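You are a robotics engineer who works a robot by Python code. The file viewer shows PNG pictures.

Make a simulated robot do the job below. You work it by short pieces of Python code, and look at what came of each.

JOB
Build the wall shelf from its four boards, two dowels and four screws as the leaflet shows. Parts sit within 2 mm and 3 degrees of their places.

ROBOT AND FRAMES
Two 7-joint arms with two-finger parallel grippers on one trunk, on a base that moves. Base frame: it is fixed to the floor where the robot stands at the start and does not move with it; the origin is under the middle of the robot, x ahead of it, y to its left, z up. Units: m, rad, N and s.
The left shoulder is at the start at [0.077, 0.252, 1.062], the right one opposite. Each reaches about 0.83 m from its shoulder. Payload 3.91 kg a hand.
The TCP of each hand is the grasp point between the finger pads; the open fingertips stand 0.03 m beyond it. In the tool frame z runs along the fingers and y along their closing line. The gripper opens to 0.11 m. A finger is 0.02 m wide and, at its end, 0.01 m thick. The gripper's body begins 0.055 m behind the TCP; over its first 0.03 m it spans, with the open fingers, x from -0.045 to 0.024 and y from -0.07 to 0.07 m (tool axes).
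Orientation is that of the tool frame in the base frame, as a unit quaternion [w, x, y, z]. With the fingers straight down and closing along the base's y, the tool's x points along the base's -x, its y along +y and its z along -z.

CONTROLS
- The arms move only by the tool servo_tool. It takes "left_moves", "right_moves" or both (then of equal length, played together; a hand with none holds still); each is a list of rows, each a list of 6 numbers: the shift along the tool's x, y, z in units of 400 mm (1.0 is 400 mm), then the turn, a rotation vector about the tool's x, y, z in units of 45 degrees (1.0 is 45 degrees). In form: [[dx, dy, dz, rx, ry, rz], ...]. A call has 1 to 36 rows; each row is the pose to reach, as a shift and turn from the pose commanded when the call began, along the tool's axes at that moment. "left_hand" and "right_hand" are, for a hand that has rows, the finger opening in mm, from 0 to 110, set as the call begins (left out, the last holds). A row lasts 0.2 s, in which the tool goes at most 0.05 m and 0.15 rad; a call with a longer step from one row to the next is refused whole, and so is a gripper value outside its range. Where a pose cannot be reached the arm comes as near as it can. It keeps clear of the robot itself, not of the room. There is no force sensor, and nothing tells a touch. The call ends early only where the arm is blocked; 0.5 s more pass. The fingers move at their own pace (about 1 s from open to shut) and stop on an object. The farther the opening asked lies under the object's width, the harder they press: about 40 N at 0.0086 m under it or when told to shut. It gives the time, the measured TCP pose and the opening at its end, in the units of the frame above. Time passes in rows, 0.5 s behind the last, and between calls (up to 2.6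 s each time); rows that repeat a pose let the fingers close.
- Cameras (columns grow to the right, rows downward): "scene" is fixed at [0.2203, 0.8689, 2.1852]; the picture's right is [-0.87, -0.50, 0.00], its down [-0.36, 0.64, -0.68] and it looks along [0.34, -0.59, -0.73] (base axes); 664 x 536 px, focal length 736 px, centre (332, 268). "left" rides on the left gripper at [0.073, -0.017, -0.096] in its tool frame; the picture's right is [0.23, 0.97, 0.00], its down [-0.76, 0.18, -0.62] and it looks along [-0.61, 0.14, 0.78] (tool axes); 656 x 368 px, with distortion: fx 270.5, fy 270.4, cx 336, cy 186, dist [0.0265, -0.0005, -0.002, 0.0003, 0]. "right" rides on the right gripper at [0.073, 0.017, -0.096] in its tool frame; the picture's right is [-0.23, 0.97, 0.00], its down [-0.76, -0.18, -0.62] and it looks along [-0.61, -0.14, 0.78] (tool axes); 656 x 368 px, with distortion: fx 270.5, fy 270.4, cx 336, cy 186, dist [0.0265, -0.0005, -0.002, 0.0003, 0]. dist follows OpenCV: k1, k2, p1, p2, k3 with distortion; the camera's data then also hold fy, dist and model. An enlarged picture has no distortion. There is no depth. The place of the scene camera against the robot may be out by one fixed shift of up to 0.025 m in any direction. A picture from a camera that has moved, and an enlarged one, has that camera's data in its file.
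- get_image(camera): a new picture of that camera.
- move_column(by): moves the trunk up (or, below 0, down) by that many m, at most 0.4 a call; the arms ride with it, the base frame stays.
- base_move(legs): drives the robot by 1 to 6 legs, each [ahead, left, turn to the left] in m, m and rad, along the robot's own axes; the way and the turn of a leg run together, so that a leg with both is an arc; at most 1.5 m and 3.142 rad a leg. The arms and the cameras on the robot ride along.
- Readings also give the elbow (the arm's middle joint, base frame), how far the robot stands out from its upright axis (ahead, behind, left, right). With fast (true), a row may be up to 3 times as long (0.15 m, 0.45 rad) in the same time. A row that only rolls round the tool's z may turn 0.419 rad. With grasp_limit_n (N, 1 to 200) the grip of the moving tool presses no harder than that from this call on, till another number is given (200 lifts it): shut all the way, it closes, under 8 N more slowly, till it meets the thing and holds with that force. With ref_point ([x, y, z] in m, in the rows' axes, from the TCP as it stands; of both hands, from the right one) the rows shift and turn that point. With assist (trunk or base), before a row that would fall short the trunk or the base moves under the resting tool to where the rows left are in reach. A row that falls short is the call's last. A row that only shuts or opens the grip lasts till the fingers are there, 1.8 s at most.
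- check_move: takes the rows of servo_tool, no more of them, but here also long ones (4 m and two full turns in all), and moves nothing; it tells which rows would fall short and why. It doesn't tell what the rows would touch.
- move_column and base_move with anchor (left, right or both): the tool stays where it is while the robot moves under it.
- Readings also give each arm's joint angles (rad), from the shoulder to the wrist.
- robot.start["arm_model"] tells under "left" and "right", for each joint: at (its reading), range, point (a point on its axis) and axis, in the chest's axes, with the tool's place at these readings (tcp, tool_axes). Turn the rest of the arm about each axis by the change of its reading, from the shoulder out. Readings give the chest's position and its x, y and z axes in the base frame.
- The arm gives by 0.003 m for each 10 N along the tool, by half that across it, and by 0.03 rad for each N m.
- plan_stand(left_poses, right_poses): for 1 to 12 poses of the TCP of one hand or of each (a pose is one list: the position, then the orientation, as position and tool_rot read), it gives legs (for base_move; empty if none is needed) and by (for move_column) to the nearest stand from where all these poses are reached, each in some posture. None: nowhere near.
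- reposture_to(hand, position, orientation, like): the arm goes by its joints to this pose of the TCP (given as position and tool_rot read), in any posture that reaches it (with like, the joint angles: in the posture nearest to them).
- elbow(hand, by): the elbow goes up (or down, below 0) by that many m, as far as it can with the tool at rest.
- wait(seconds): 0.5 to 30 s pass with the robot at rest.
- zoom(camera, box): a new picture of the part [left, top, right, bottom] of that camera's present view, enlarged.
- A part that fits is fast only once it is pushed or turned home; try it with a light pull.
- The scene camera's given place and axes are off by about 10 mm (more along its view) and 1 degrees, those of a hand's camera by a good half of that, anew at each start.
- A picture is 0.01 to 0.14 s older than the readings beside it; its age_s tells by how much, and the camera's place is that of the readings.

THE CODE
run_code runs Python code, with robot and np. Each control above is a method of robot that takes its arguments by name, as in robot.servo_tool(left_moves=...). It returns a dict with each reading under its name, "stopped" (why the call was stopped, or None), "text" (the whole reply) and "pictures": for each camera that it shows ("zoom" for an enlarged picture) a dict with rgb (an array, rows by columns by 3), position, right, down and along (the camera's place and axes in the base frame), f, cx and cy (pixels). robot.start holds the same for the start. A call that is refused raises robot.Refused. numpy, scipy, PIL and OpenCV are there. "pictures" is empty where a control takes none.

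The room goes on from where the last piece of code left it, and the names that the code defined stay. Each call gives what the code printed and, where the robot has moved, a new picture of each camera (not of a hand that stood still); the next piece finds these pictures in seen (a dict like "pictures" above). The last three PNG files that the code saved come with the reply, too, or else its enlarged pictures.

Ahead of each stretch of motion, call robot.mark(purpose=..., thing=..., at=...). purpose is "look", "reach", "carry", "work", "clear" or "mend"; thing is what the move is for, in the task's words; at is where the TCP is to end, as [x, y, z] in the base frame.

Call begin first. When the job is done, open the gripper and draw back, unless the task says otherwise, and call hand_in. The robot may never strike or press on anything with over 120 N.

Request:
begin()

```text
The code runs in /workdir/runs/start0.
clock: 0.0
left_position: [0.5014, 0.2382, 1.0474]
left_tool_rot: [0.0, -0.001, 1.0, 0.001]
left_width: 0.1102
left_joint angles: [2.258, 0.759, -1.204, 1.737, -1.393, 1.998, -2.108]
left_elbow: [0.3362, 0.4626, 1.105]
right_position: [0.3503, -0.5066, 1.0752]
right_tool_rot: [0.002, 0.001, 1.0, -0.001]
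right_width: 0.11
right_joint angles: [0.913, 2.149, -0.176, 1.885, 2.152, -1.6, 0.169]
right_elbow: [0.0433, -0.5312, 1.2394]
trunk travel left (down, up): [-0.325, 0.189]
robot x, y, heading: [0.0005, 0.0, -0.004]
stands out: [0.552, 0.311, 0.537, 0.605]
chest position: [0.0603, -0.0002, 1.074]
chest axes: [[0.8457, 0.0, -0.5337], [0.0, 1.0, 0.0], [0.5337, 0.0, 0.8457]]
at 0 s; pictures: scene, right, left
```

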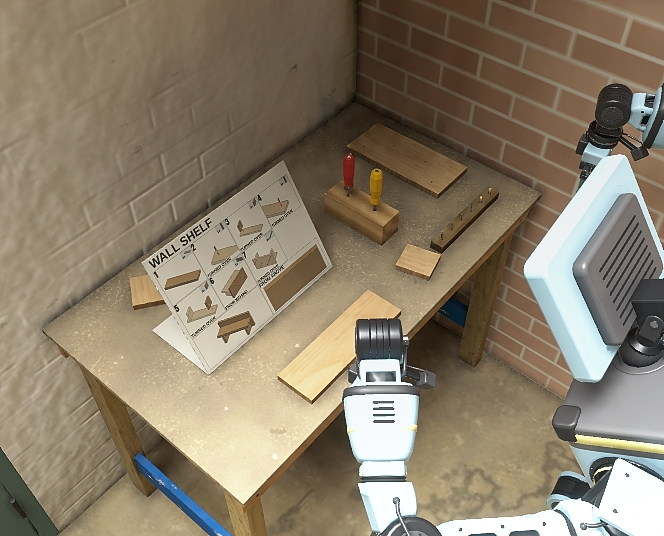

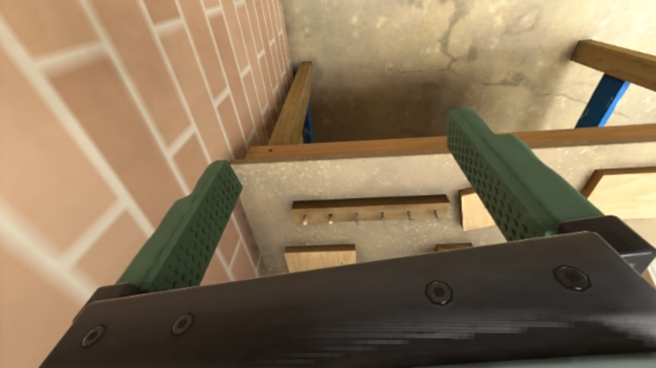

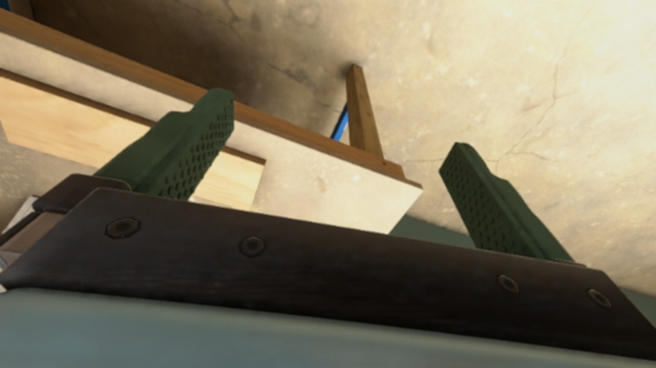

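```python
from PIL import Image
print(robot.start.keys())
print(robot.start['arm_model'])
def sv(p,name):
    Image.fromarray(p['rgb']).save(name)
z=robot.zoom(camera='scene',box=[130,150,345,385])
print(z.keys()); p=z['pictures']['zoom']; print({k:v for k,v in p.items() if k!='rgb'},p['rgb'].shape)
sv(p,'leaf.png')
z=robot.zoom(camera='scene',box=[310,110,510,290]); sv(z['pictures']['zoom'],'parts.png')
for k,p in robot.start['pictures'].items(): print(k,{a:v for a,v in p.items() if a!='rgb'})
```

```text
dict_keys(['stopped', 'text', 'clock', 'left_position', 'left_tool_rot', 'left_width', 'left_joint angles', 'left_elbow', 'right_position', 'right_tool_rot', 'right_width', 'right_joint angles', 'right_elbow', 'trunk travel left (down, up)', 'robot x, y, heading', 'stands out', 'chest position', 'chest axes', 'pictures', 'arm_model'])
{'left': {'at': [2.25863, 0.75992, -1.20393, 1.73625, -1.39295, 1.9991, -2.10853], 'range': [[-1.15192, 2.96706], [-0.40143, 2.56563], [-2.56563, 2.56563], [0.03491, 2.51327], [-2.86234, 2.86234], [-2.00713, 2.00713], [-3.00197, 3.00197]], 'point': [[0.02, 0.182, 0.0], [0.02, 0.252, 0.0], [0.0759, 0.3208, 0.0459], [0.2145, 0.461, 0.1737], [0.2494, 0.4013, 0.2497], [0.2856, 0.2381, 0.3751], [0.3149, 0.2381, 0.3286]], 'axis': [[0.0, -1.0, 0.0], [-0.6349, 0.0, 0.7726], [-0.56, -0.6889, -0.4602], [0.7836, -0.2601, -0.5643], [-0.1732, 0.7808, -0.6003], [0.7259, 0.5131, 0.458], [-0.5336, 0.0, 0.8457]], 'slides': [False, False, False, False, False, False, False], 'tcp': [0.3869, 0.2382, 0.2144], 'tool_axes': [[-0.8457, -0.001, -0.5336], [-0.0009, 1.0, -0.0005], [0.5336, 0.0, -0.8457]]}, 'right': {'at': [0.91211, 2.14937, -0.17645, 1.88461, 2.15217, -1.59977, 0.16947], 'range': [[-1.15192, 2.96706], [-0.40143, 2.56563], [-2.56563, 2.56563], [0.03491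, 2.51327], [-2.86234, 2.86234], [-2.00713, 2.00713], [-3.00197, 3.00197]], 'point': [[0.02, -0.182, 0.0], [0.02, -0.252, 0.0], [-0.0232, -0.3356, 0.0334], [-0.1023, -0.5335, 0.132], [-0.0277, -0.5419, 0.2022], [0.1431, -0.5069, 0.3174], [0.1725, -0.507, 0.2709]], 'axis': [[0.0, -1.0, 0.0], [-0.6121, 0.0, -0.7908], [-0.4324, -0.8373, 0.3347], [-0.5443, 0.5383, 0.6434], [0.8172, 0.1672, 0.5515], [0.1408, -0.9859, 0.0903], [0.535, -0.001, -0.8449]], 'slides': [False, False, False, False, False, False, False], 'tcp': [0.2447, -0.5071, 0.1569], 'tool_axes': [[-0.8449, 0.0014, -0.535], [0.0017, 1.0, -0.0001], [0.535, -0.001, -0.8449]]}}
dict_keys(['stopped', 'text', '2.28 times; it has an f, cx and cy of its own', 'pictures'])
{'position': array([0.2203, 0.8689, 2.1852]), 'right': array([-0.8678, -0.4969,  0.    ]), 'down': array([-0.3647,  0.6369, -0.6792]), 'along': array([ 0.3375, -0.5894, -0.7339]), 'f': 1679.4, 'cx': 547.5, 'cy': 269.1, 'age_s': 0.037} (536, 664, 3)
scene {'position': array([0.2203, 0.8689, 2.1852]), 'right': array([-0.8678, -0.4969,  0.    ]), 'down': array([-0.3647,  0.6369, -0.6792]), 'along': array([ 0.3375, -0.5894, -0.7339]), 'f': 736.3, 'cx': 332.0, 'cy': 268.0, 'age_s': 0.037}
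right {'position': array([ 0.278 , -0.4899,  1.1692]), 'right': array([2.292e-01, 9.734e-01, 9.000e-04]), 'down': array([ 0.7604, -0.1795,  0.6242]), 'along': array([ 0.6077, -0.1424, -0.7813]), 'f': 270.5, 'cx': 336.0, 'cy': 186.0, 'fy': 270.4, 'dist': array([ 0.0265, -0.0005, -0.002 ,  0.0003,  0.    ]), 'model': 'radial', 'age_s': 0.036}
left {'position': array([0.4273, 0.2217, 1.1422]), 'right': array([-0.2295,  0.9733, -0.001 ]), 'down': array([0.7609, 0.1801, 0.6235]), 'along': array([ 0.607 ,  0.1424, -0.7819]), 'f': 270.5, 'cx': 336.0, 'cy': 186.0, 'fy': 270.4, 'dist': array([ 0.0265, -0.0005, -0.002 ,  0.0003,  0.    ]), 'model': 'radial', 'age_s': 0.027}
at 0 s; pictures: leaf.png, parts.png
```

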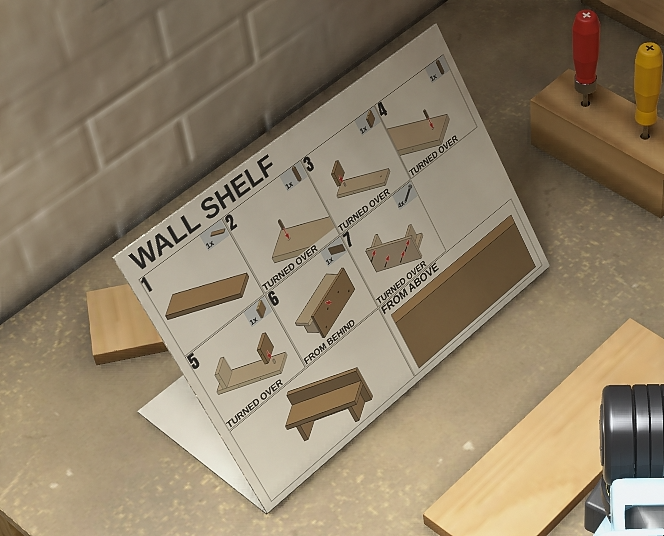

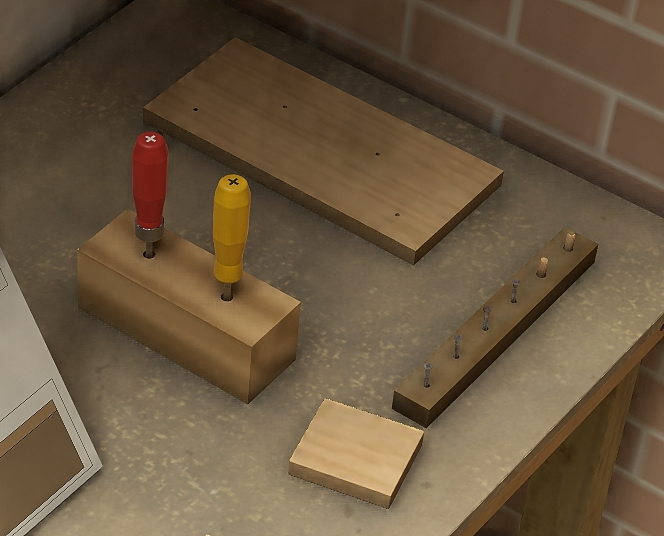

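```python
def zs(box,name,cam='scene'):
    z=robot.zoom(camera=cam,box=box); p=z['pictures']['zoom']; sv(p,name); return p
zs([140,205,240,305],'a.png')
zs([215,160,315,260],'b.png')
zs([165,265,275,375],'c.png')
```

```text
at 0 s; pictures: a.png, b.png, c.png
```

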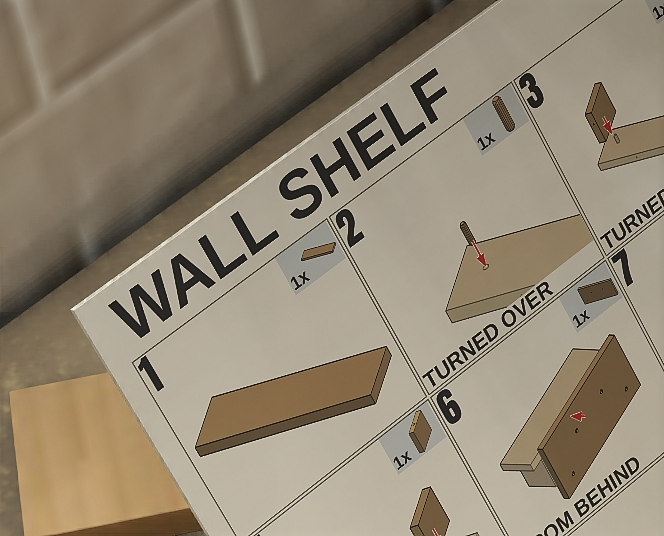

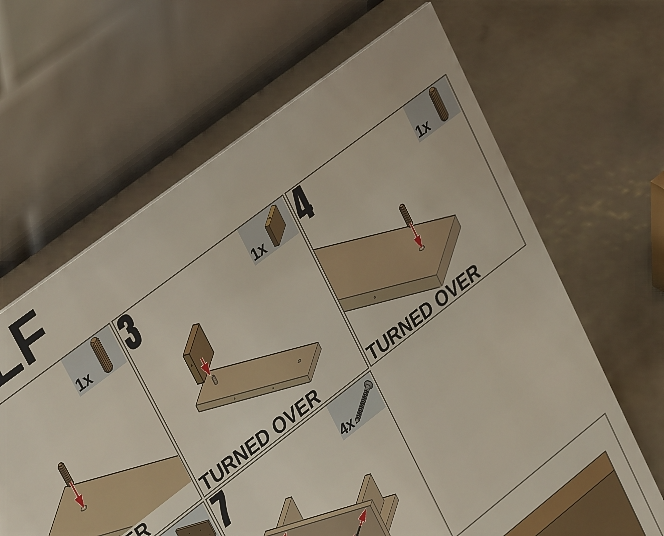

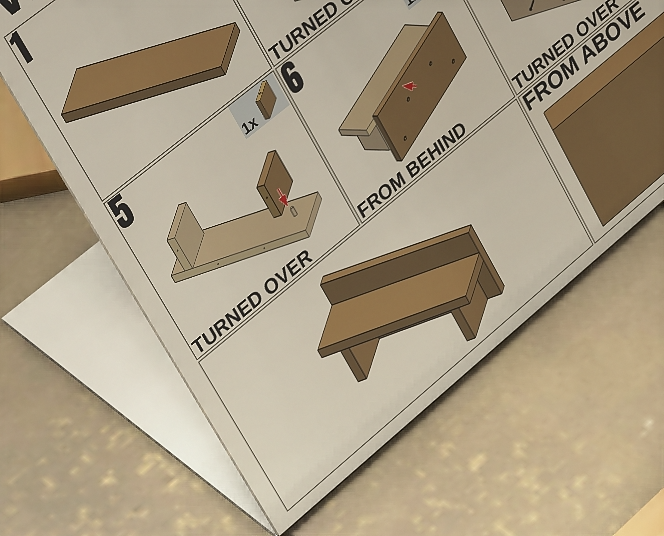

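```python
import cv2
S0=robot.start['pictures']['scene']
def mosaic(box,k=6,cam='scene'):
    l,t,r,b=box
    W=int((r-l)*k);H=int((b-t)*k)
    out=np.zeros((H,W,3),np.uint8)
    P=robot.get_image(camera=cam)['pictures'][cam]
    h,w=P['rgb'].shape[:2]
    tw,th=w/k*0.95,h/k*0.95
    X,Y=np.meshgrid(l+(np.arange(W)+0.5)/k-0.5,t+(np.arange(H)+0.5)/k-0.5)
    for x in np.arange(l,r,tw*0.9):
        for y in np.arange(t,b,th*0.9):
            bx=[int(x),int(y),int(x+tw),int(y+th)]
            if bx[2]>w: bx[0]-=bx[2]-w; bx[2]=w
            if bx[3]>h: bx[1]-=bx[3]-h; bx[3]=h
            p=robot.zoom(camera=cam,box=bx)['pictures']['zoom']
            u=((X-P['cx'])/P['f']*p['f']+p['cx']).astype(np.float32); v=((Y-P['cy'])/P['f']*p['f']+p['cy']).astype(np.float32)
            m=(u>=0)&(u<=p['rgb'].shape[1]-1)&(v>=0)&(v<=p['rgb'].shape[0]-1)
            im=cv2.remap(p['rgb'],u,v,cv2.INTER_LINEAR)
            out[m]=im[m]
    return out
box=[130,150,345,385]
M=mosaic(box)
src=np.float32([[141,263],[283,160],[332,267],[208,374]]); src=(src-np.float32(box[:2]))*6
H=cv2.getPerspectiveTransform(src,np.float32([[0,0],[1600,0],[1600,1150],[0,1150]]))
LF=cv2.warpPerspective(M,H,(1600,1150),flags=cv2.INTER_CUBIC)
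Image.fromarray(LF).save('leaf.png')
```

```text
at 0 s; pictures: leaf.png
```

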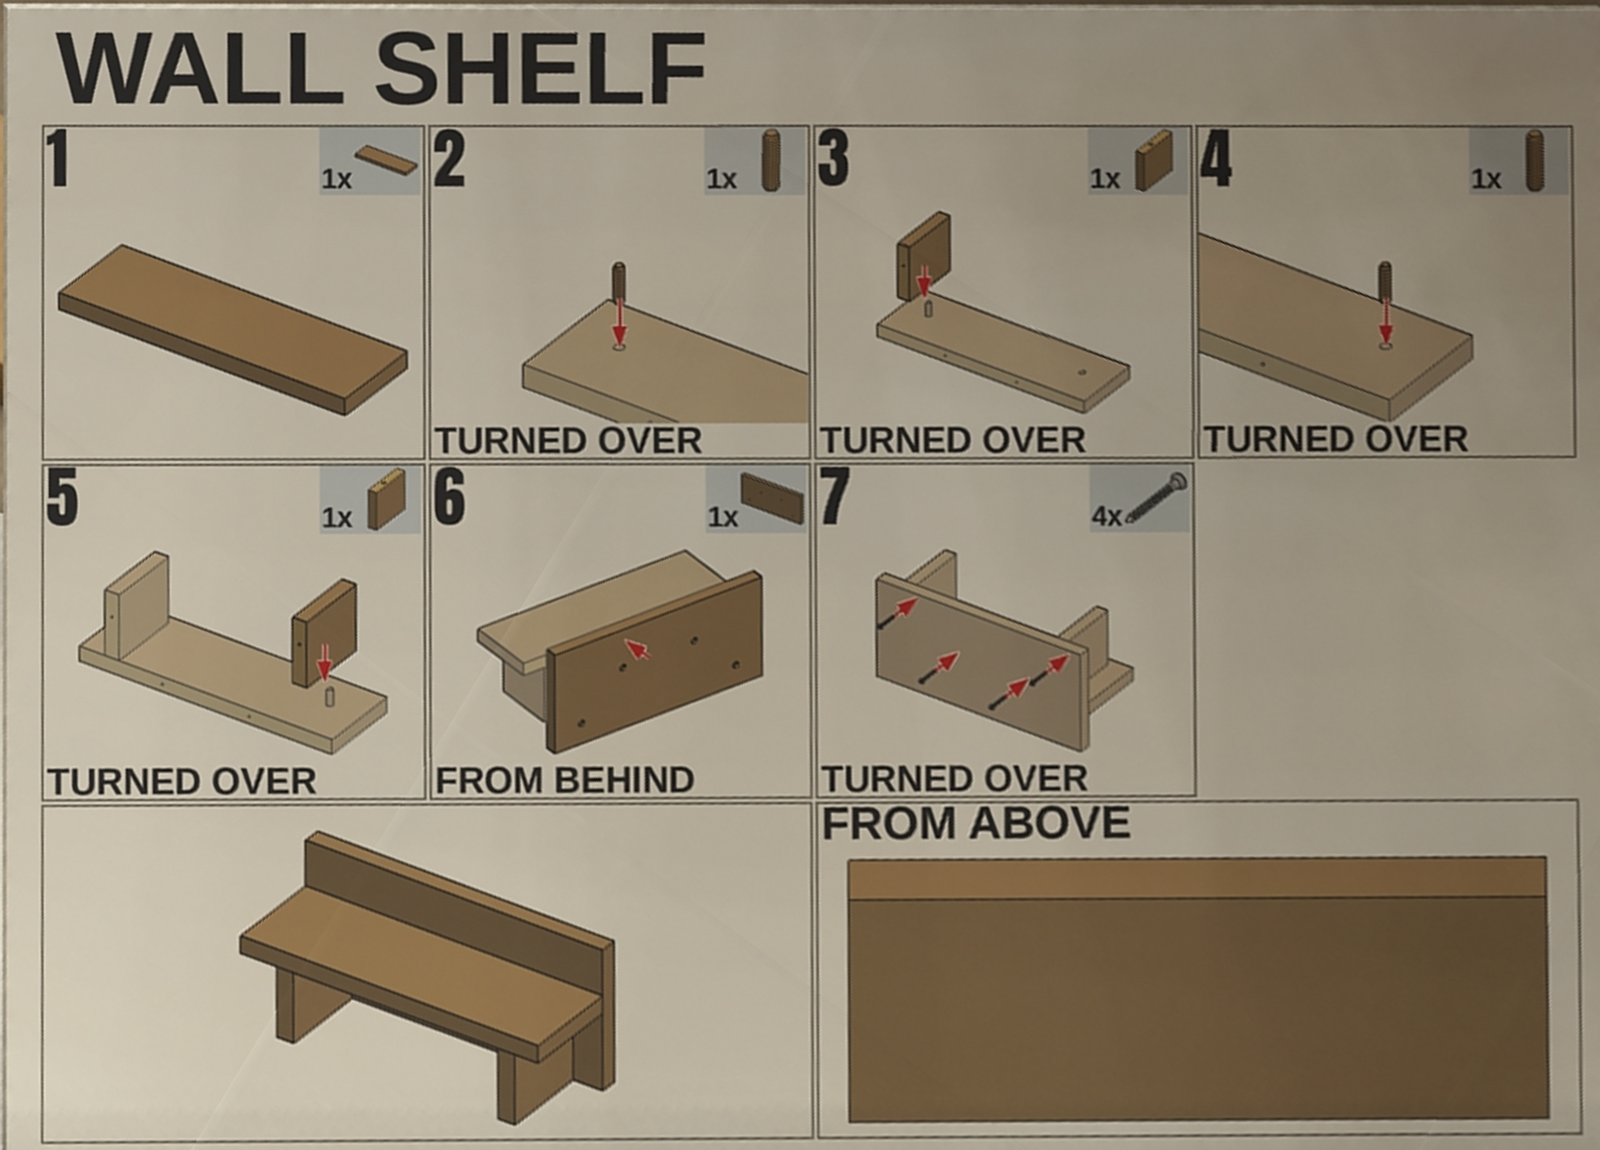

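```python
box=[265,230,450,410]
M1=mosaic(box); Image.fromarray(M1).save('a.png')
box2=[315,115,510,285]
M2=mosaic(box2); Image.fromarray(M2).save('b.png')
zs([110,255,200,335],'c.png')
```

```text
at 0 s; pictures: a.png, b.png, c.png
```

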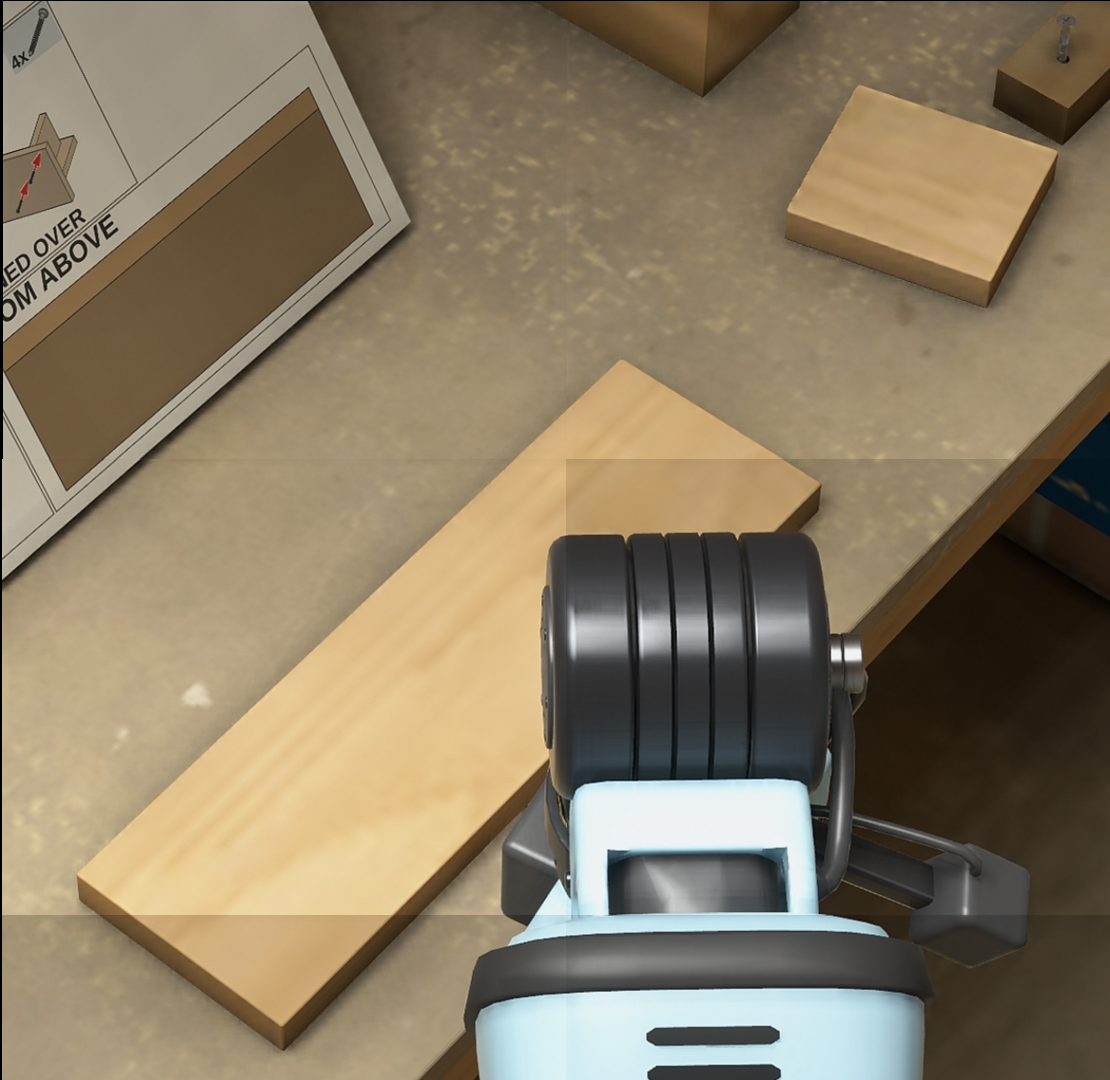

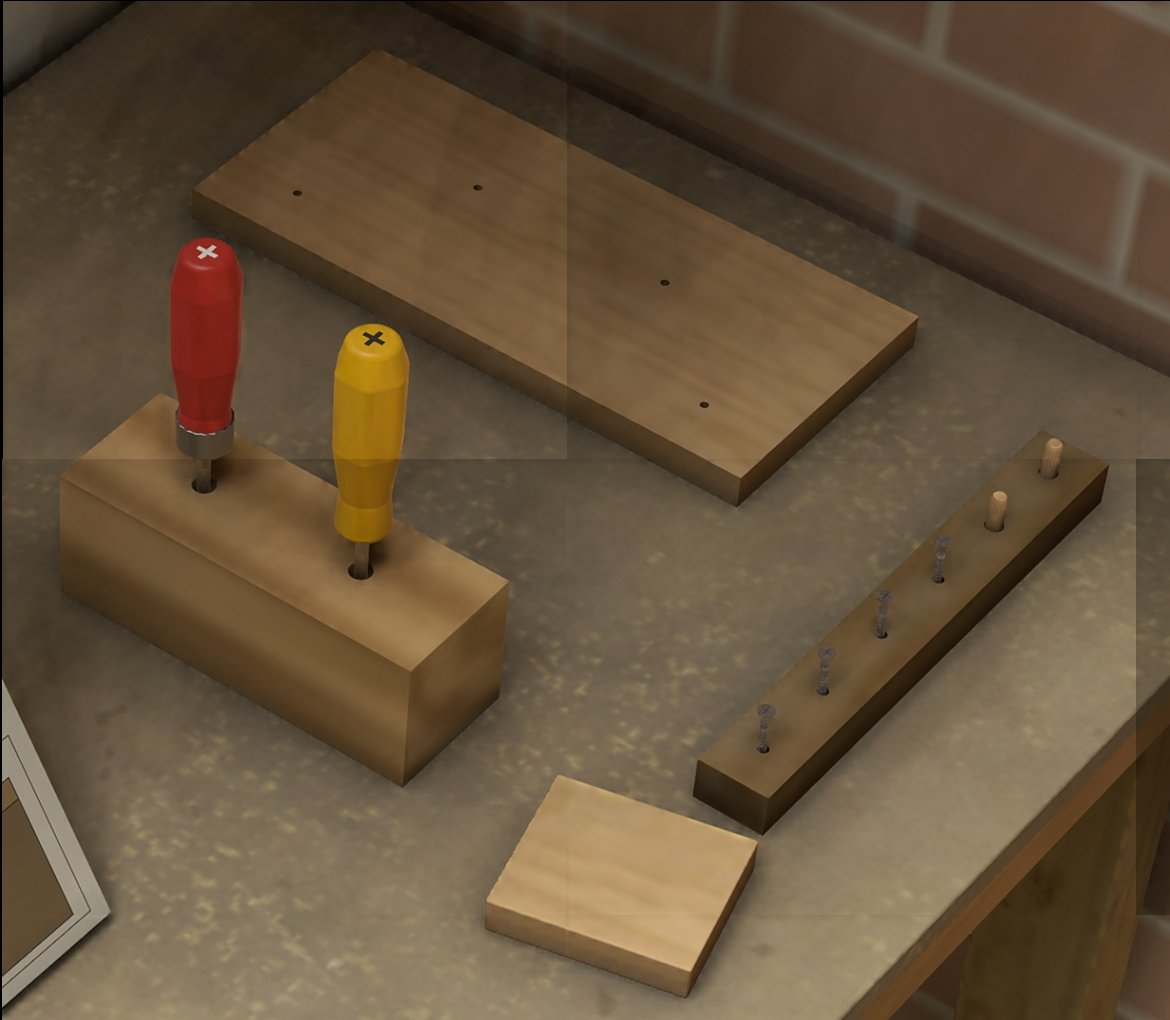

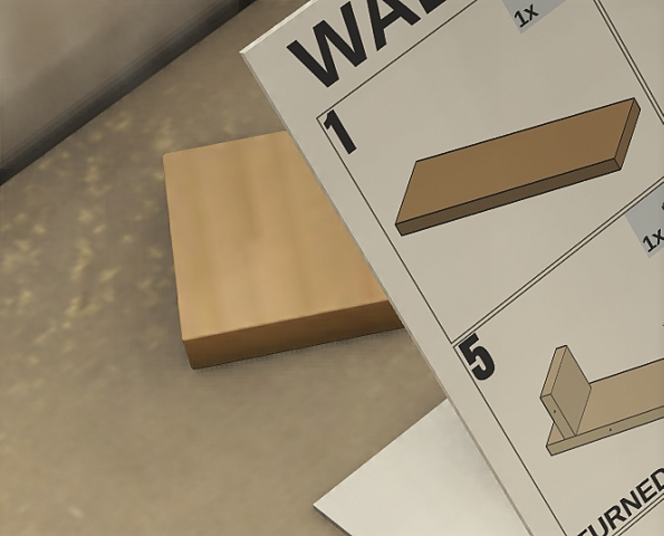

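```python
pr1=zs([270,170,480,280],'a.png','right')
pr2=zs([440,130,656,250],'b.png','right')
pl1=zs([0,40,300,230],'c.png','left')
for p in (pr1,pr2,pl1): print({k:v for k,v in p.items() if k!='rgb'})
```

```text
{'position': array([ 0.278 , -0.4899,  1.1692]), 'right': array([2.292e-01, 9.734e-01, 9.000e-04]), 'down': array([ 0.7604, -0.1795,  0.6242]), 'along': array([ 0.6077, -0.1424, -0.7813]), 'f': 850.0, 'cx': 207.1, 'cy': 63.9, 'age_s': 0.036}
{'position': array([ 0.278 , -0.4899,  1.1692]), 'right': array([2.292e-01, 9.734e-01, 9.000e-04]), 'down': array([ 0.7604, -0.1795,  0.6242]), 'along': array([ 0.6077, -0.1424, -0.7813]), 'f': 845.0, 'cx': -316.5, 'cy': 173.5, 'age_s': 0.036}
{'position': array([0.4273, 0.2217, 1.1422]), 'right': array([-0.2295,  0.9733, -0.001 ]), 'down': array([0.7609, 0.1801, 0.6235]), 'along': array([ 0.607 ,  0.1424, -0.7819]), 'f': 535.4, 'cx': 643.7, 'cy': 285.9, 'age_s': 0.027}
at 0 s; pictures: a.png, b.png, c.png
```

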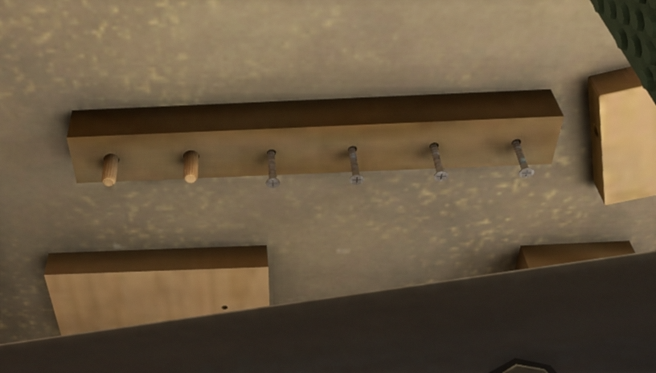

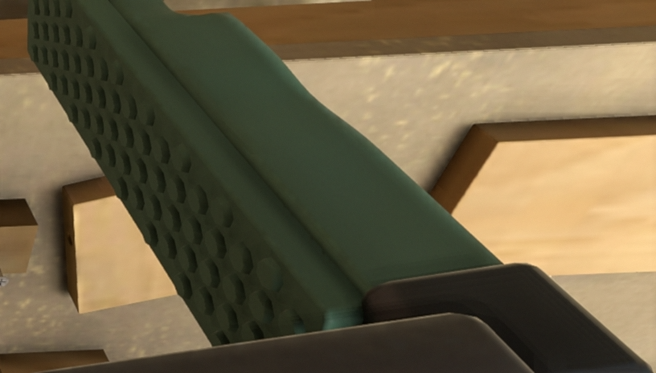

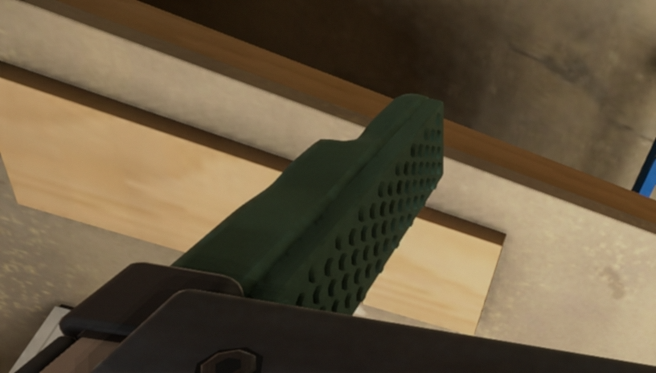

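```python
np.set_printoptions(precision=4,suppress=True,linewidth=160)
from scipy.spatial.transform import Rotation as Rot
from scipy.optimize import least_squares
def ray(p,u,v):
    if 'dist' in p and p.get('dist') is not None:
        K=np.array([[p['f'],0,p['cx']],[0,p.get('fy',p['f']),p['cy']],[0,0,1]])
        x,y=cv2.undistortPoints(np.array([[[u,v]]],float),K,np.array(p['dist']))[0,0]
    else: x,y=(u-p['cx'])/p['f'],(v-p['cy'])/p['f']
    d=p['along']+x*p['right']+y*p['down']
    return np.array(p['position']),d/np.linalg.norm(d)
def proj(p,X):
    X=np.atleast_2d(X)-p['position']
    z=X@p['along']; x=X@p['right']/z; y=X@p['down']/z
    if 'dist' in p and p.get('dist') is not None:
        k1,k2,p1,p2,k3=p['dist']; r2=x*x+y*y; k=1+k1*r2+k2*r2**2+k3*r2**3
        x,y=x*k+2*p1*x*y+p2*(r2+2*x*x),y*k+p1*(r2+2*y*y)+2*p2*x*y
    return np.stack([p['cx']+p['f']*x,p['cy']+p.get('fy',p['f'])*y],1)
def onz(p,u,v,z):
    o,d=ray(p,u,v); return o+d*(z-o[2])/d[2]
def tri(*rays):
    A=np.zeros((3,3));b=np.zeros(3)
    for o,d in rays:
        P=np.eye(3)-np.outer(d,d);A+=P;b+=P@o
    X=np.linalg.solve(A,b)
    return X,[round(float(np.linalg.norm(np.cross(X-o,d))),4) for o,d in rays]
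def m2s(bx,u,v,k=6): return (bx[0]+(u+0.5)/k-0.5,bx[1]+(v+0.5)/k-0.5)
B1=[265,230];B2=[315,115]
pairs={'rack top near-left':(m2s(B2,766,798),pr1,(563,118)),
'rack top near-right':(m2s(B2,1108,465),pr1,(67,137)),
'rack bot near-left':(m2s(B2,763,834),pr1,(552,90)),
'back top near-left':(m2s(B2,739,478),pr1,(268,266)),
'back top near-right':(m2s(B2,918,317),pr1,(44,275)),
'back bot near-left':(m2s(B2,738,506),pr1,(266,246)),
'shelf top near-right':(m2s(B1,821,485),pr2,(497,141)),
'shelf bot near-right':(m2s(B1,818,511),pr2,(476,124)),
'shelf top near-left':(m2s(B1,283,1026),pl1,(503,246)),
'shelf bot near-left':(m2s(B1,283,1050),pl1,(506,233)),
'shelf top far-left':(m2s(B1,77,876),pl1,(474,333)),
'shelf top far-right':(m2s(B1,622,360),pl1,(17,204)),
}
for k,(a,p,b) in pairs.items(): print(k,tri(ray(S0,*a),ray(p,*b)))
```

```text
rack top near-left (array([ 0.6131, -0.3852,  0.856 ]), [0.0133, 0.0133])
rack top near-right (array([ 0.5614, -0.635 ,  0.8668]), [0.0168, 0.0168])
rack bot near-left (array([ 0.6114, -0.3844,  0.8362]), [0.0133, 0.0133])
back top near-left (array([ 0.7059, -0.5587,  0.8525]), [0.0178, 0.0178])
back top near-right (array([ 0.6798, -0.696 ,  0.8555]), [0.0193, 0.0193])
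back bot near-left (array([ 0.7042, -0.5584,  0.8376]), [0.0171, 0.0171])
shelf top near-right (array([ 0.6164, -0.1635,  0.8437]), [0.0116, 0.0116])
shelf bot near-right (array([ 0.6164, -0.1629,  0.8289]), [0.0112, 0.0112])
shelf top near-left (array([0.6697, 0.1619, 0.8398]), [0.0197, 0.0197])
shelf bot near-left (array([0.6696, 0.1613, 0.8239]), [0.0195, 0.0195])
shelf top far-left (array([0.7776, 0.138 , 0.8213]), [0.0208, 0.0208])
shelf top far-right (array([ 0.7679, -0.2556,  0.7458]), [0.0118, 0.0118])
at 0 s; pictures: none, as the robot has not moved
```

```python
import time, pickle
def camR(p): 
    R=np.stack([p['right'],p['down'],p['along']],1); U,_,Vt=np.linalg.svd(R); return U@Vt
def corr(p,d):
    q=dict(p); R=camR(p); R2=R@Rot.from_rotvec(d[3:]).as_matrix()
    q['position']=np.array(p['position'])+R@d[:3]; q['right'],q['down'],q['along']=R2.T; return q
def Rz(a): return Rot.from_euler('z',a).as_matrix()
def boxpt(b,zt,s):  # b: x,y,yaw,Lx,Ly,T ; s: sx,sy,top
    return np.array([b[0],b[1],zt])+Rz(b[2])@np.array([s[0]*b[3]/2,s[1]*b[4]/2,s[2]*b[5]])
obs=[ # obj, sign, cam, pic, uv
('rack',(-1,1,1),'scene',S0,m2s(B2,766,798)),('rack',(-1,-1,1),'scene',S0,m2s(B2,1108,465)),('rack',(-1,1,0),'scene',S0,m2s(B2,763,834)),
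('rack',(1,1,1),'scene',S0,m2s(B2,697,762)),('rack',(1,1,0),'scene',S0,m2s(B2,693,796)),('rack',(1,-1,1),'scene',S0,m2s(B2,1042,430)),
('rack',(-1,1,1),'right',pr1,(563,118)),('rack',(-1,-1,1),'right',pr1,(67,137)),('rack',(-1,1,0),'right',pr1,(552,90)),('rack',(-1,-1,0),'right',pr1,(72,111)),('rack',(1,-1,1),'right',pr1,(77,182)),('rack',(1,1,1),'right',pr1,(553,163)),
('back',(-1,1,1),'scene',S0,m2s(B2,739,478)),('back',(-1,-1,1),'scene',S0,m2s(B2,918,317)),('back',(-1,1,0),'scene',S0,m2s(B2,738,506)),('back',(1,1,1),'scene',S0,m2s(B2,192,190)),('back',(1,-1,1),'scene',S0,m2s(B2,378,49)),('back',(1,1,0),'scene',S0,m2s(B2,192,216)),
('back',(-1,1,1),'right',pr1,(268,266)),('back',(-1,-1,1),'right',pr1,(44,275)),('back',(-1,1,0),'right',pr1,(266,246)),('back',(-1,-1,0),'right',pr1,(49,254)),
('shelf',(-1,-1,1),'scene',S0,m2s(B1,821,485)),('shelf',(-1,-1,0),'scene',S0,m2s(B1,818,511)),('shelf',(-1,1,1),'scene',S0,m2s(B1,283,1026)),('shelf',(-1,1,0),'scene',S0,m2s(B1,283,1050)),('shelf',(1,1,1),'scene',S0,m2s(B1,77,876)),('shelf',(1,-1,1),'scene',S0,m2s(B1,622,360)),('shelf',(1,1,0),'scene',S0,m2s(B1,79,899)),
('shelf',(-1,-1,1),'right',pr2,(497,141)),('shelf',(-1,-1,0),'right',pr2,(476,124)),
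('shelf',(-1,1,1),'left',pl1,(503,246)),('shelf',(-1,1,0),'left',pl1,(506,233)),('shelf',(1,1,1),'left',pl1,(474,333)),('shelf',(1,-1,1),'left',pl1,(17,204)),
('br1',(-1,1,1),'scene',S0,m2s(B1,991,281)),('br1',(-1,1,0),'scene',S0,m2s(B1,987,307)),('br1',(1,1,1),'scene',S0,m2s(B1,787,211)),('br1',(1,1,0),'scene',S0,m2s(B1,785,237)),('br1',(1,-1,1),'scene',S0,m2s(B1,858,85)),('br1',(-1,-1,1),'scene',S0,m2s(B1,1057,151)),
('br1',(1,-1,1),'right',pr1,(604,205)),('br1',(-1,-1,1),'right',pr1,(598,95)),('br1',(-1,-1,0),'right',pr1,(588,76)),
('blk',(-1,1,1),'scene',S0,m2s(B2,411,671)),('blk',(-1,1,0),'scene',S0,m2s(B2,403,787)),('blk',(1,1,1),'scene',S0,m2s(B2,59,477)),('blk',(1,1,0),'scene',S0,m2s(B2,62,592)),('blk',(-1,-1,1),'scene',S0,m2s(B2,509,581)),('blk',(1,-1,1),'scene',S0,m2s(B2,161,393)),
('blk',(-1,-1,0),'right',pr1,(520,246)),('blk',(-1,1,0),'right',pr1,(630,241)),
]
objs={'rack':[0.6,-0.5,-0.2,0.03,0.26,0.02],'back':[0.85,-0.65,-0.2,0.33,0.14,0.016],'shelf':[0.7,0,-0.2,0.1,0.33,0.016],'br1':[0.63,-0.3,-0.4,0.09,0.07,0.016],'blk':[0.82,-0.38,-0.2,0.18,0.07,0.07]}
names=list(objs); cams=['scene','left','right']
def unpack(x): return {c:x[6*i:6*i+6] for i,c in enumerate(cams)},x[18],{n:x[19+6*i:25+6*i] for i,n in enumerate(names)}
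def res(x):
    C,zt,O=unpack(x); r=[]
    for n,s,c,p,uv in obs:
        r+=list((proj(corr(p,C[c]),boxpt(O[n],zt,s))[0]-uv)/(0.3 if c=='scene' else 1.2))
    r+=list(C['scene']/np.array([.02]*3+[.012]*3))
    for c in cams[1:]: r+=list(C[c]/np.array([.003]*3+[.006]*3))
    return np.array(r)
x0=np.r_[np.zeros(18),0.83,np.concatenate([objs[n] for n in names])]
s=least_squares(res,x0,loss='soft_l1'); C,zt,O=unpack(s.x)
print(C,zt); [print(n,O[n]) for n in names]; print(np.round(s.fun,1))
print(np.sqrt(np.diag(np.linalg.inv(s.jac.T@s.jac))))
```

```text
{'scene': array([ 0.0114,  0.0119,  0.0011, -0.0153, -0.0105, -0.0047]), 'left': array([-0.0005,  0.0028, -0.0001, -0.0085,  0.0007, -0.0016]), 'right': array([-0.0002, -0.0022,  0.0001,  0.0055, -0.0045, -0.0022])} 0.8014139561479958
rack [ 0.6141 -0.5104 -0.1713  0.0352  0.2718  0.0221]
back [ 0.8617 -0.6542 -0.1721  0.3217  0.1456  0.0169]
shelf [ 0.696   0.0049 -0.1705  0.0996  0.3212  0.0156]
br1 [ 0.6558 -0.3108  0.083   0.0901  0.0798  0.0163]
blk [ 0.8533 -0.3716 -0.1556  0.1908  0.0706  0.0696]
[ 0.2  0.2  0.2 -0.3 -1.2  0.1  0.4 -1.3 -0.1 -0.2 -0.1  0.6  1.4 -1.2 -0.   0.4 -0.2  0.2  0.1  0.  -0.1 -0.1 -0.6 -0.1  0.6  0.1 -0.2  0.3 -0.9 -0.2  0.3
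 -0.2 -0.5 -0.2  0.1  0.5 -0.2  0.5  0.2 -0.5  0.3 -0.  -0.7 -0.1 -0.1  0.2  0.2 -0.6 -0.5  0.5  0.1 -0.   0.1 -0.3 -0.1  0.5  0.4  0.   0.4  0.2 -0.6 -0.2
 -0.6 -0.8  0.4  0.3  0.1  0.8  0.1 -0.  -0.  -0.1  0.1  0.  -0.2 -0.1 -0.3  0.   0.1  0.1  0.7  0.3  0.1 -0.7  0.2  0.5 -0.2  0.4 -0.2  0.3  0.  -0.3  0.3
 -0.1 -0.3  0.1  0.4 -0.3 -0.   0.1  0.3  0.1 -0.1  0.   0.6  0.6  0.1 -1.3 -0.9 -0.4 -0.2  0.9 -0.  -1.4  0.1 -0.3 -0.1 -0.7  0.   0.9 -0.7 -0.4]
[0.0106 0.0083 0.0108 0.0037 0.0053 0.0045 0.0029 0.004  0.0026 0.0099 0.0052 0.0042 0.0029 0.0036 0.0025 0.0046 0.0049 0.0038 0.0043 0.0042 0.0039 0.0054
 0.0006 0.0022 0.0007 0.0057 0.0053 0.0065 0.0027 0.0014 0.0007 0.0049 0.003  0.0052 0.001  0.0024 0.0006 0.0043 0.0031 0.0068 0.0009 0.0009 0.0006 0.0054
 0.0038 0.0071 0.0018 0.0009 0.001 ]
at 0 s; pictures: none, as the robot has not moved
```

```python
SC=corr(S0,C['scene']); ZT=zt
TH=-0.171
def T2B(u,v,z=0): return Rz(TH)@np.array([u,v,0])+np.array([0,0,z])
def B2T(X): return Rz(-TH)@np.array(X)
for k,uv in {'front-left':(244,504),'far-left':(42,328),'front-right':(543,196),'far-right':(355,100),'leaf FL':(208,374),'leaf FR':(332,267),'leaf backL':(152,329.5)}.items():
    X=onz(SC,*uv,ZT); print(k,X,B2T(X))
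for n in names: print(n,B2T([*O[n][:2],0]),O[n][2]-TH)
MM=mosaic([30,90,560,520],k=3)
def topview(Mimg,bx,k,z,u0=0.4,u1=1.3,v0=-0.75,v1=0.65,s=1000):
    V,U=np.meshgrid(np.arange(v1,v0,-1/s),np.arange(u1,u0,-1/s))
    P=np.stack([U.ravel(),V.ravel(),np.zeros(U.size)],1)@Rz(TH).T; P[:,2]=z
    uv=proj(SC,P); uu=((uv[:,0]-bx[0]+.5)*k-.5).reshape(U.shape).astype(np.float32); vv=((uv[:,1]-bx[1]+.5)*k-.5).reshape(U.shape).astype(np.float32)
    im=cv2.remap(Mimg,uu,vv,cv2.INTER_LINEAR)
    for u in np.arange(np.ceil(u0*10)/10,u1,0.1):
        y=int((u1-u)*s); cv2.line(im,(0,y),(im.shape[1],y),(0,255,255),1); cv2.putText(im,'%.1f'%u,(2,y-2),0,0.5,(255,255,255),1)
    for v in np.arange(np.ceil(v0*10)/10,v1,0.1):
        x=int((v1-v)*s); cv2.line(im,(x,0),(x,im.shape[0]),(0,255,255),1); cv2.putText(im,'%.1f'%v,(x+2,14),0,0.5,(255,255,255),1)
    return im
Image.fromarray(topview(MM,[30,90],3,ZT+0.016)).save('a.png')
```

```text
front-left [0.6718 0.4286 0.8014] [0.589  0.5367 0.8014]
far-left [1.3282 0.3136 0.8014] [1.2555 0.5351 0.8014]
front-right [ 0.4699 -0.7108  0.8014] [ 0.584  -0.6205  0.8014]
far-right [ 1.1339 -0.8413  0.8014] [ 1.2605 -0.6361  0.8014]
leaf FL [0.9144 0.221  0.8014] [0.8635 0.3734 0.8014]
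leaf FR [ 0.838  -0.1937  0.8014] [ 0.8587 -0.0482  0.8014]
leaf backL [1.1023 0.1872 0.8014] [1.0544 0.3721 0.8014]
rack [ 0.692  -0.3985  0.    ] -0.00029351901244767387
back [ 0.9605 -0.498   0.    ] -0.0010774423246194265
shelf [0.685  0.1232 0.    ] 0.0005294789804322075
br1 [ 0.6991 -0.1947  0.    ] 0.2540075143421331
blk [ 0.9041 -0.221   0.    ] 0.015365832873957624
at 0 s; pictures: a.png
```

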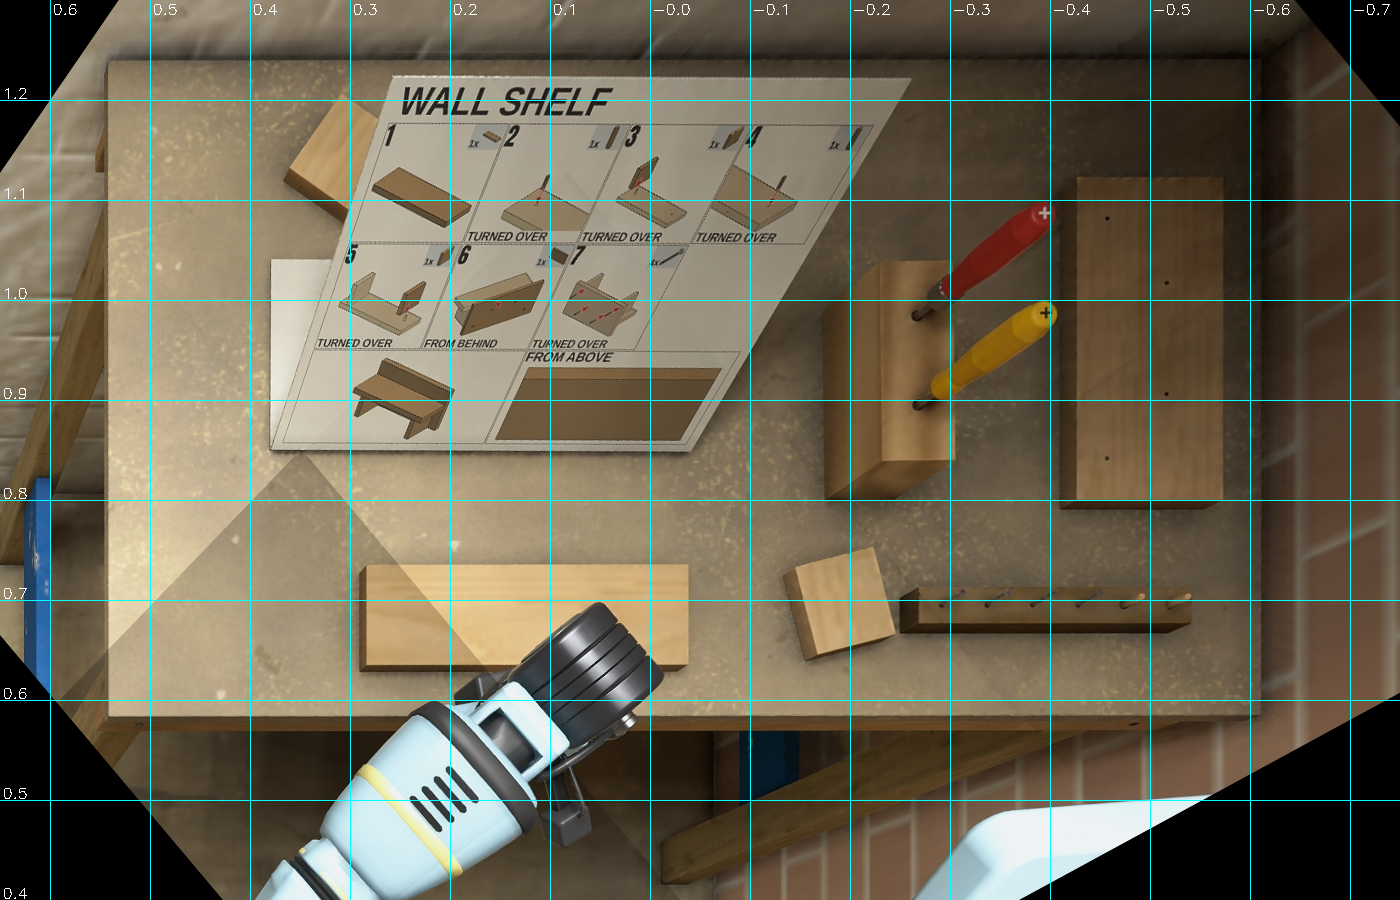

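```python
Image.fromarray(mosaic([420,60,664,536],k=2.5)).save('a.png')
def enh(im,g=0.5):
    return (255*(im/255.)**g).astype(np.uint8)
p=robot.zoom(camera='left',box=[20,60,150,135])['pictures']['zoom']; Image.fromarray(enh(p['rgb'])).save('b.png')
SL=corr(p,C['left'])
for dv in (-0.056,0.056): print(proj(SL,T2B(0.635,0.123+dv,ZT+0.008)))
p=robot.zoom(camera='scene',box=[385,235,455,290])['pictures']['zoom']; Image.fromarray(enh(p['rgb'],0.7)).save('c.png')
# wall foot lines
for uv in [(500,371),(560,405),(480,355)]: print(B2T(onz(SC,*uv,0)))
for uv in [(60,530),(110,490)]: print(B2T(onz(SC,*uv,0)))
```

```text
[[370.423  222.8562]]
[[826.0147 374.6975]]
[ 0.555  -0.6004  0.    ]
[ 0.3262 -0.6125  0.    ]
[ 0.6461 -0.6133  0.    ]
[1.2671 0.745  0.    ]
[1.2536 0.5669 0.    ]
at 0 s; pictures: a.png, b.png, c.png
```

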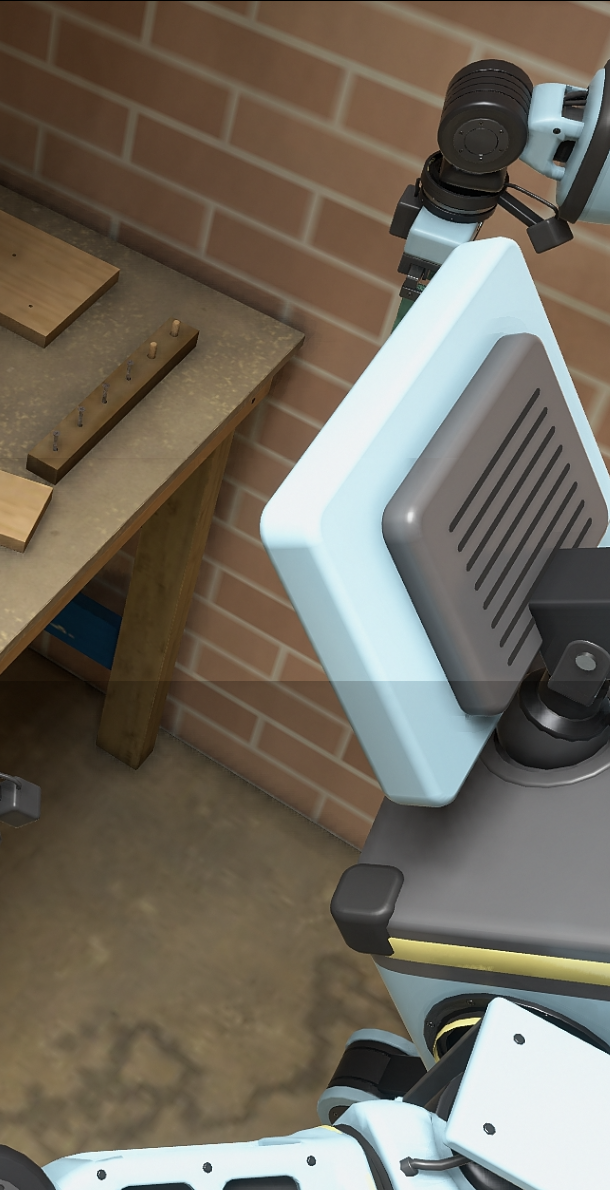

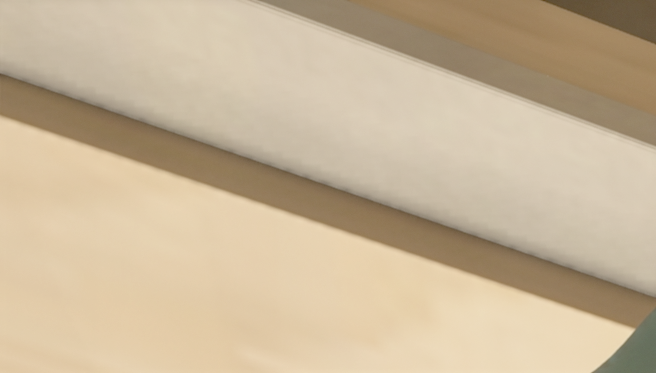

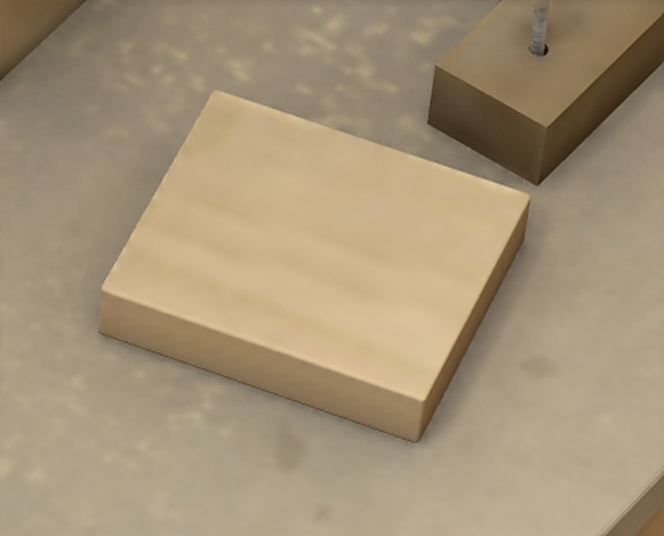

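```python
print('wheel',onz(SC,570,488,0.12), onz(SC,553,500,0.12), 'head corner', [onz(SC,524,270,z) for z in (1.25,1.35,1.45)])
AM=robot.start['arm_model']
def q2R(q): return Rot.from_quat([q[1],q[2],q[3],q[0]]).as_matrix()
def R2q(R): q=Rot.from_matrix(R).as_quat(); return [float(q[3]),float(q[0]),float(q[1]),float(q[2])]
def fkc(h,q):
    m=AM[h]; R=np.eye(3); t=np.zeros(3); pts=[]; axs=[]
    for i in range(7):
        a=np.array(m['axis'][i]); a=a/np.linalg.norm(a); p=np.array(m['point'][i])
        pts.append(R@p+t); axs.append(R@a)
        Ri=Rot.from_rotvec(a*(q[i]-m['at'][i])).as_matrix()
        t=R@(p-Ri@p)+t; R=R@Ri
    return R@np.array(m['tcp'])+t, R@np.array(m['tool_axes']).T, np.array(pts), np.array(axs)
st=robot.start
CH=np.array(st['chest axes']).T; CP=np.array(st['chest position'])
for h in ('left','right'):
    p,R,pts,_=fkc(h,st[h+'_joint angles']); print(CH@p+CP, st[h+'_position']); print(CH@R); print(pts@CH.T+CP)
def down(yaw): # fingers down; yaw=0: start orientation (camera toward the robot)
    return Rz(yaw)@np.diag([-1.,1,-1])
for name,L,Rr in [('br2',[list(T2B(1.14,0.30,0.84))+R2q(down(TH))],None),
   ('shelf',[list(T2B(0.685,0.12,0.84))+R2q(down(TH+np.pi/2))],None),
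   ('shelf-',[list(T2B(0.685,0.12,0.84))+R2q(down(TH-np.pi/2))],None),
   ('backends',[list(T2B(1.13,-0.5,0.84))+R2q(down(TH))],[list(T2B(0.79,-0.5,0.84))+R2q(down(TH))]),
   ('dowel',None,[list(T2B(0.69,-0.5,0.86))+R2q(down(TH))])]:
    kw={}
    if L: kw['left_poses']=[[float(a) for a in l] for l in L]
    if Rr: kw['right_poses']=[[float(a) for a in l] for l in Rr]
    r=robot.plan_stand(**kw); print(name,r['text'])
```

```text
wheel [ 0.0986 -0.3167  0.12  ] [ 0.1296 -0.2556  0.12  ] head corner [array([ 0.349 , -0.0031,  1.25  ]), array([0.3336, 0.0912, 1.35  ]), array([0.3182, 0.1854, 1.45  ])]
[0.5019 0.2373 1.0485] [0.5014, 0.2382, 1.0474]
[[-1.     -0.      0.    ]
 [ 0.      1.     -0.0005]
 [-0.     -0.0004 -1.    ]]
[[0.0772 0.1818 1.0633]
 [0.0772 0.2518 1.0633]
 [0.1491 0.3205 1.0723]
 [0.3346 0.4606 1.1063]
 [0.4046 0.4007 1.1519]
 [0.502  0.2373 1.2385]
 [0.5019 0.2373 1.1835]]
[ 0.351  -0.5072  1.0763] [0.3503, -0.5066, 1.0752]
[[-1.0001  0.0002  0.0024]
 [ 0.0003  1.     -0.001 ]
 [-0.0024 -0.001  -1.0001]]
[[ 0.0772 -0.1822  1.0633]
 [ 0.0772 -0.2522  1.0633]
 [ 0.0585 -0.3358  1.1146]
 [ 0.0441 -0.5338  1.2401]
 [ 0.1446 -0.5421  1.2598]
 [ 0.3505 -0.507   1.2663]
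 [ 0.3506 -0.5071  1.2113]]
br2 legs: [[0.525, -0.075, 0.0], [0.0, 0.0, -0.262]]
by: 0.0
shelf legs: [[0.15, -0.075, 0.0]]
by: 0.0
shelf- legs: [[0.15, -0.075, 0.0]]
by: 0.0
backends legs: [[0.45, -0.3, 0.0], [0.0, 0.0, -1.047]]
by: 0.1
dowel legs: [[0.15, 0.0, 0.0]]
by: 0.0
at 0 s; pictures: scene
```

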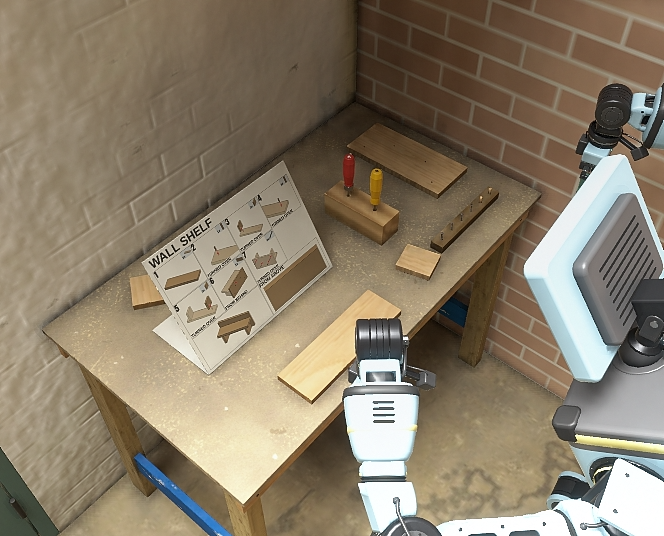

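```python
def PS(L=None,Rr=None):
    kw={}
    if L: kw['left_poses']=[[float(a) for a in list(p)+R2q(R)] for p,R in L]
    if Rr: kw['right_poses']=[[float(a) for a in list(p)+R2q(R)] for p,R in Rr]
    r=robot.plan_stand(**kw); return r['text'].replace('\n',' ')
for u in (1.0,1.1,1.2,1.3,1.5): print(u,PS([(T2B(u,0.0,0.84),down(TH))]))
for z in (0.4,0.6,1.1,1.3): print(z,PS([(T2B(0.7,0.2,z),down(TH))]))
```

```text
1.0 legs: [[0.45, -0.225, 0.0]] by: 0.0
1.1 legs: [[0.45, -0.3, 0.0], [0.0, 0.0, -0.262]] by: 0.0
1.2 legs: [[0.525, -0.225, 0.0], [0.0, 0.0, -0.524]] by: 0.1
1.3 legs: [[0.45, -0.3, 0.0], [0.0, 0.0, -1.047]] by: 0.1
1.5 legs: None by: None
0.4 legs: [[0.15, 0.0, 0.0]] by: -0.3
0.6 legs: [[0.225, -0.075, 0.0]] by: 0.0
1.1 legs: [[0.225, 0.0, 0.0]] by: 0.0
1.3 legs: [[0.3, -0.075, 0.0]] by: 0.1
at 0 s; pictures: scene
```

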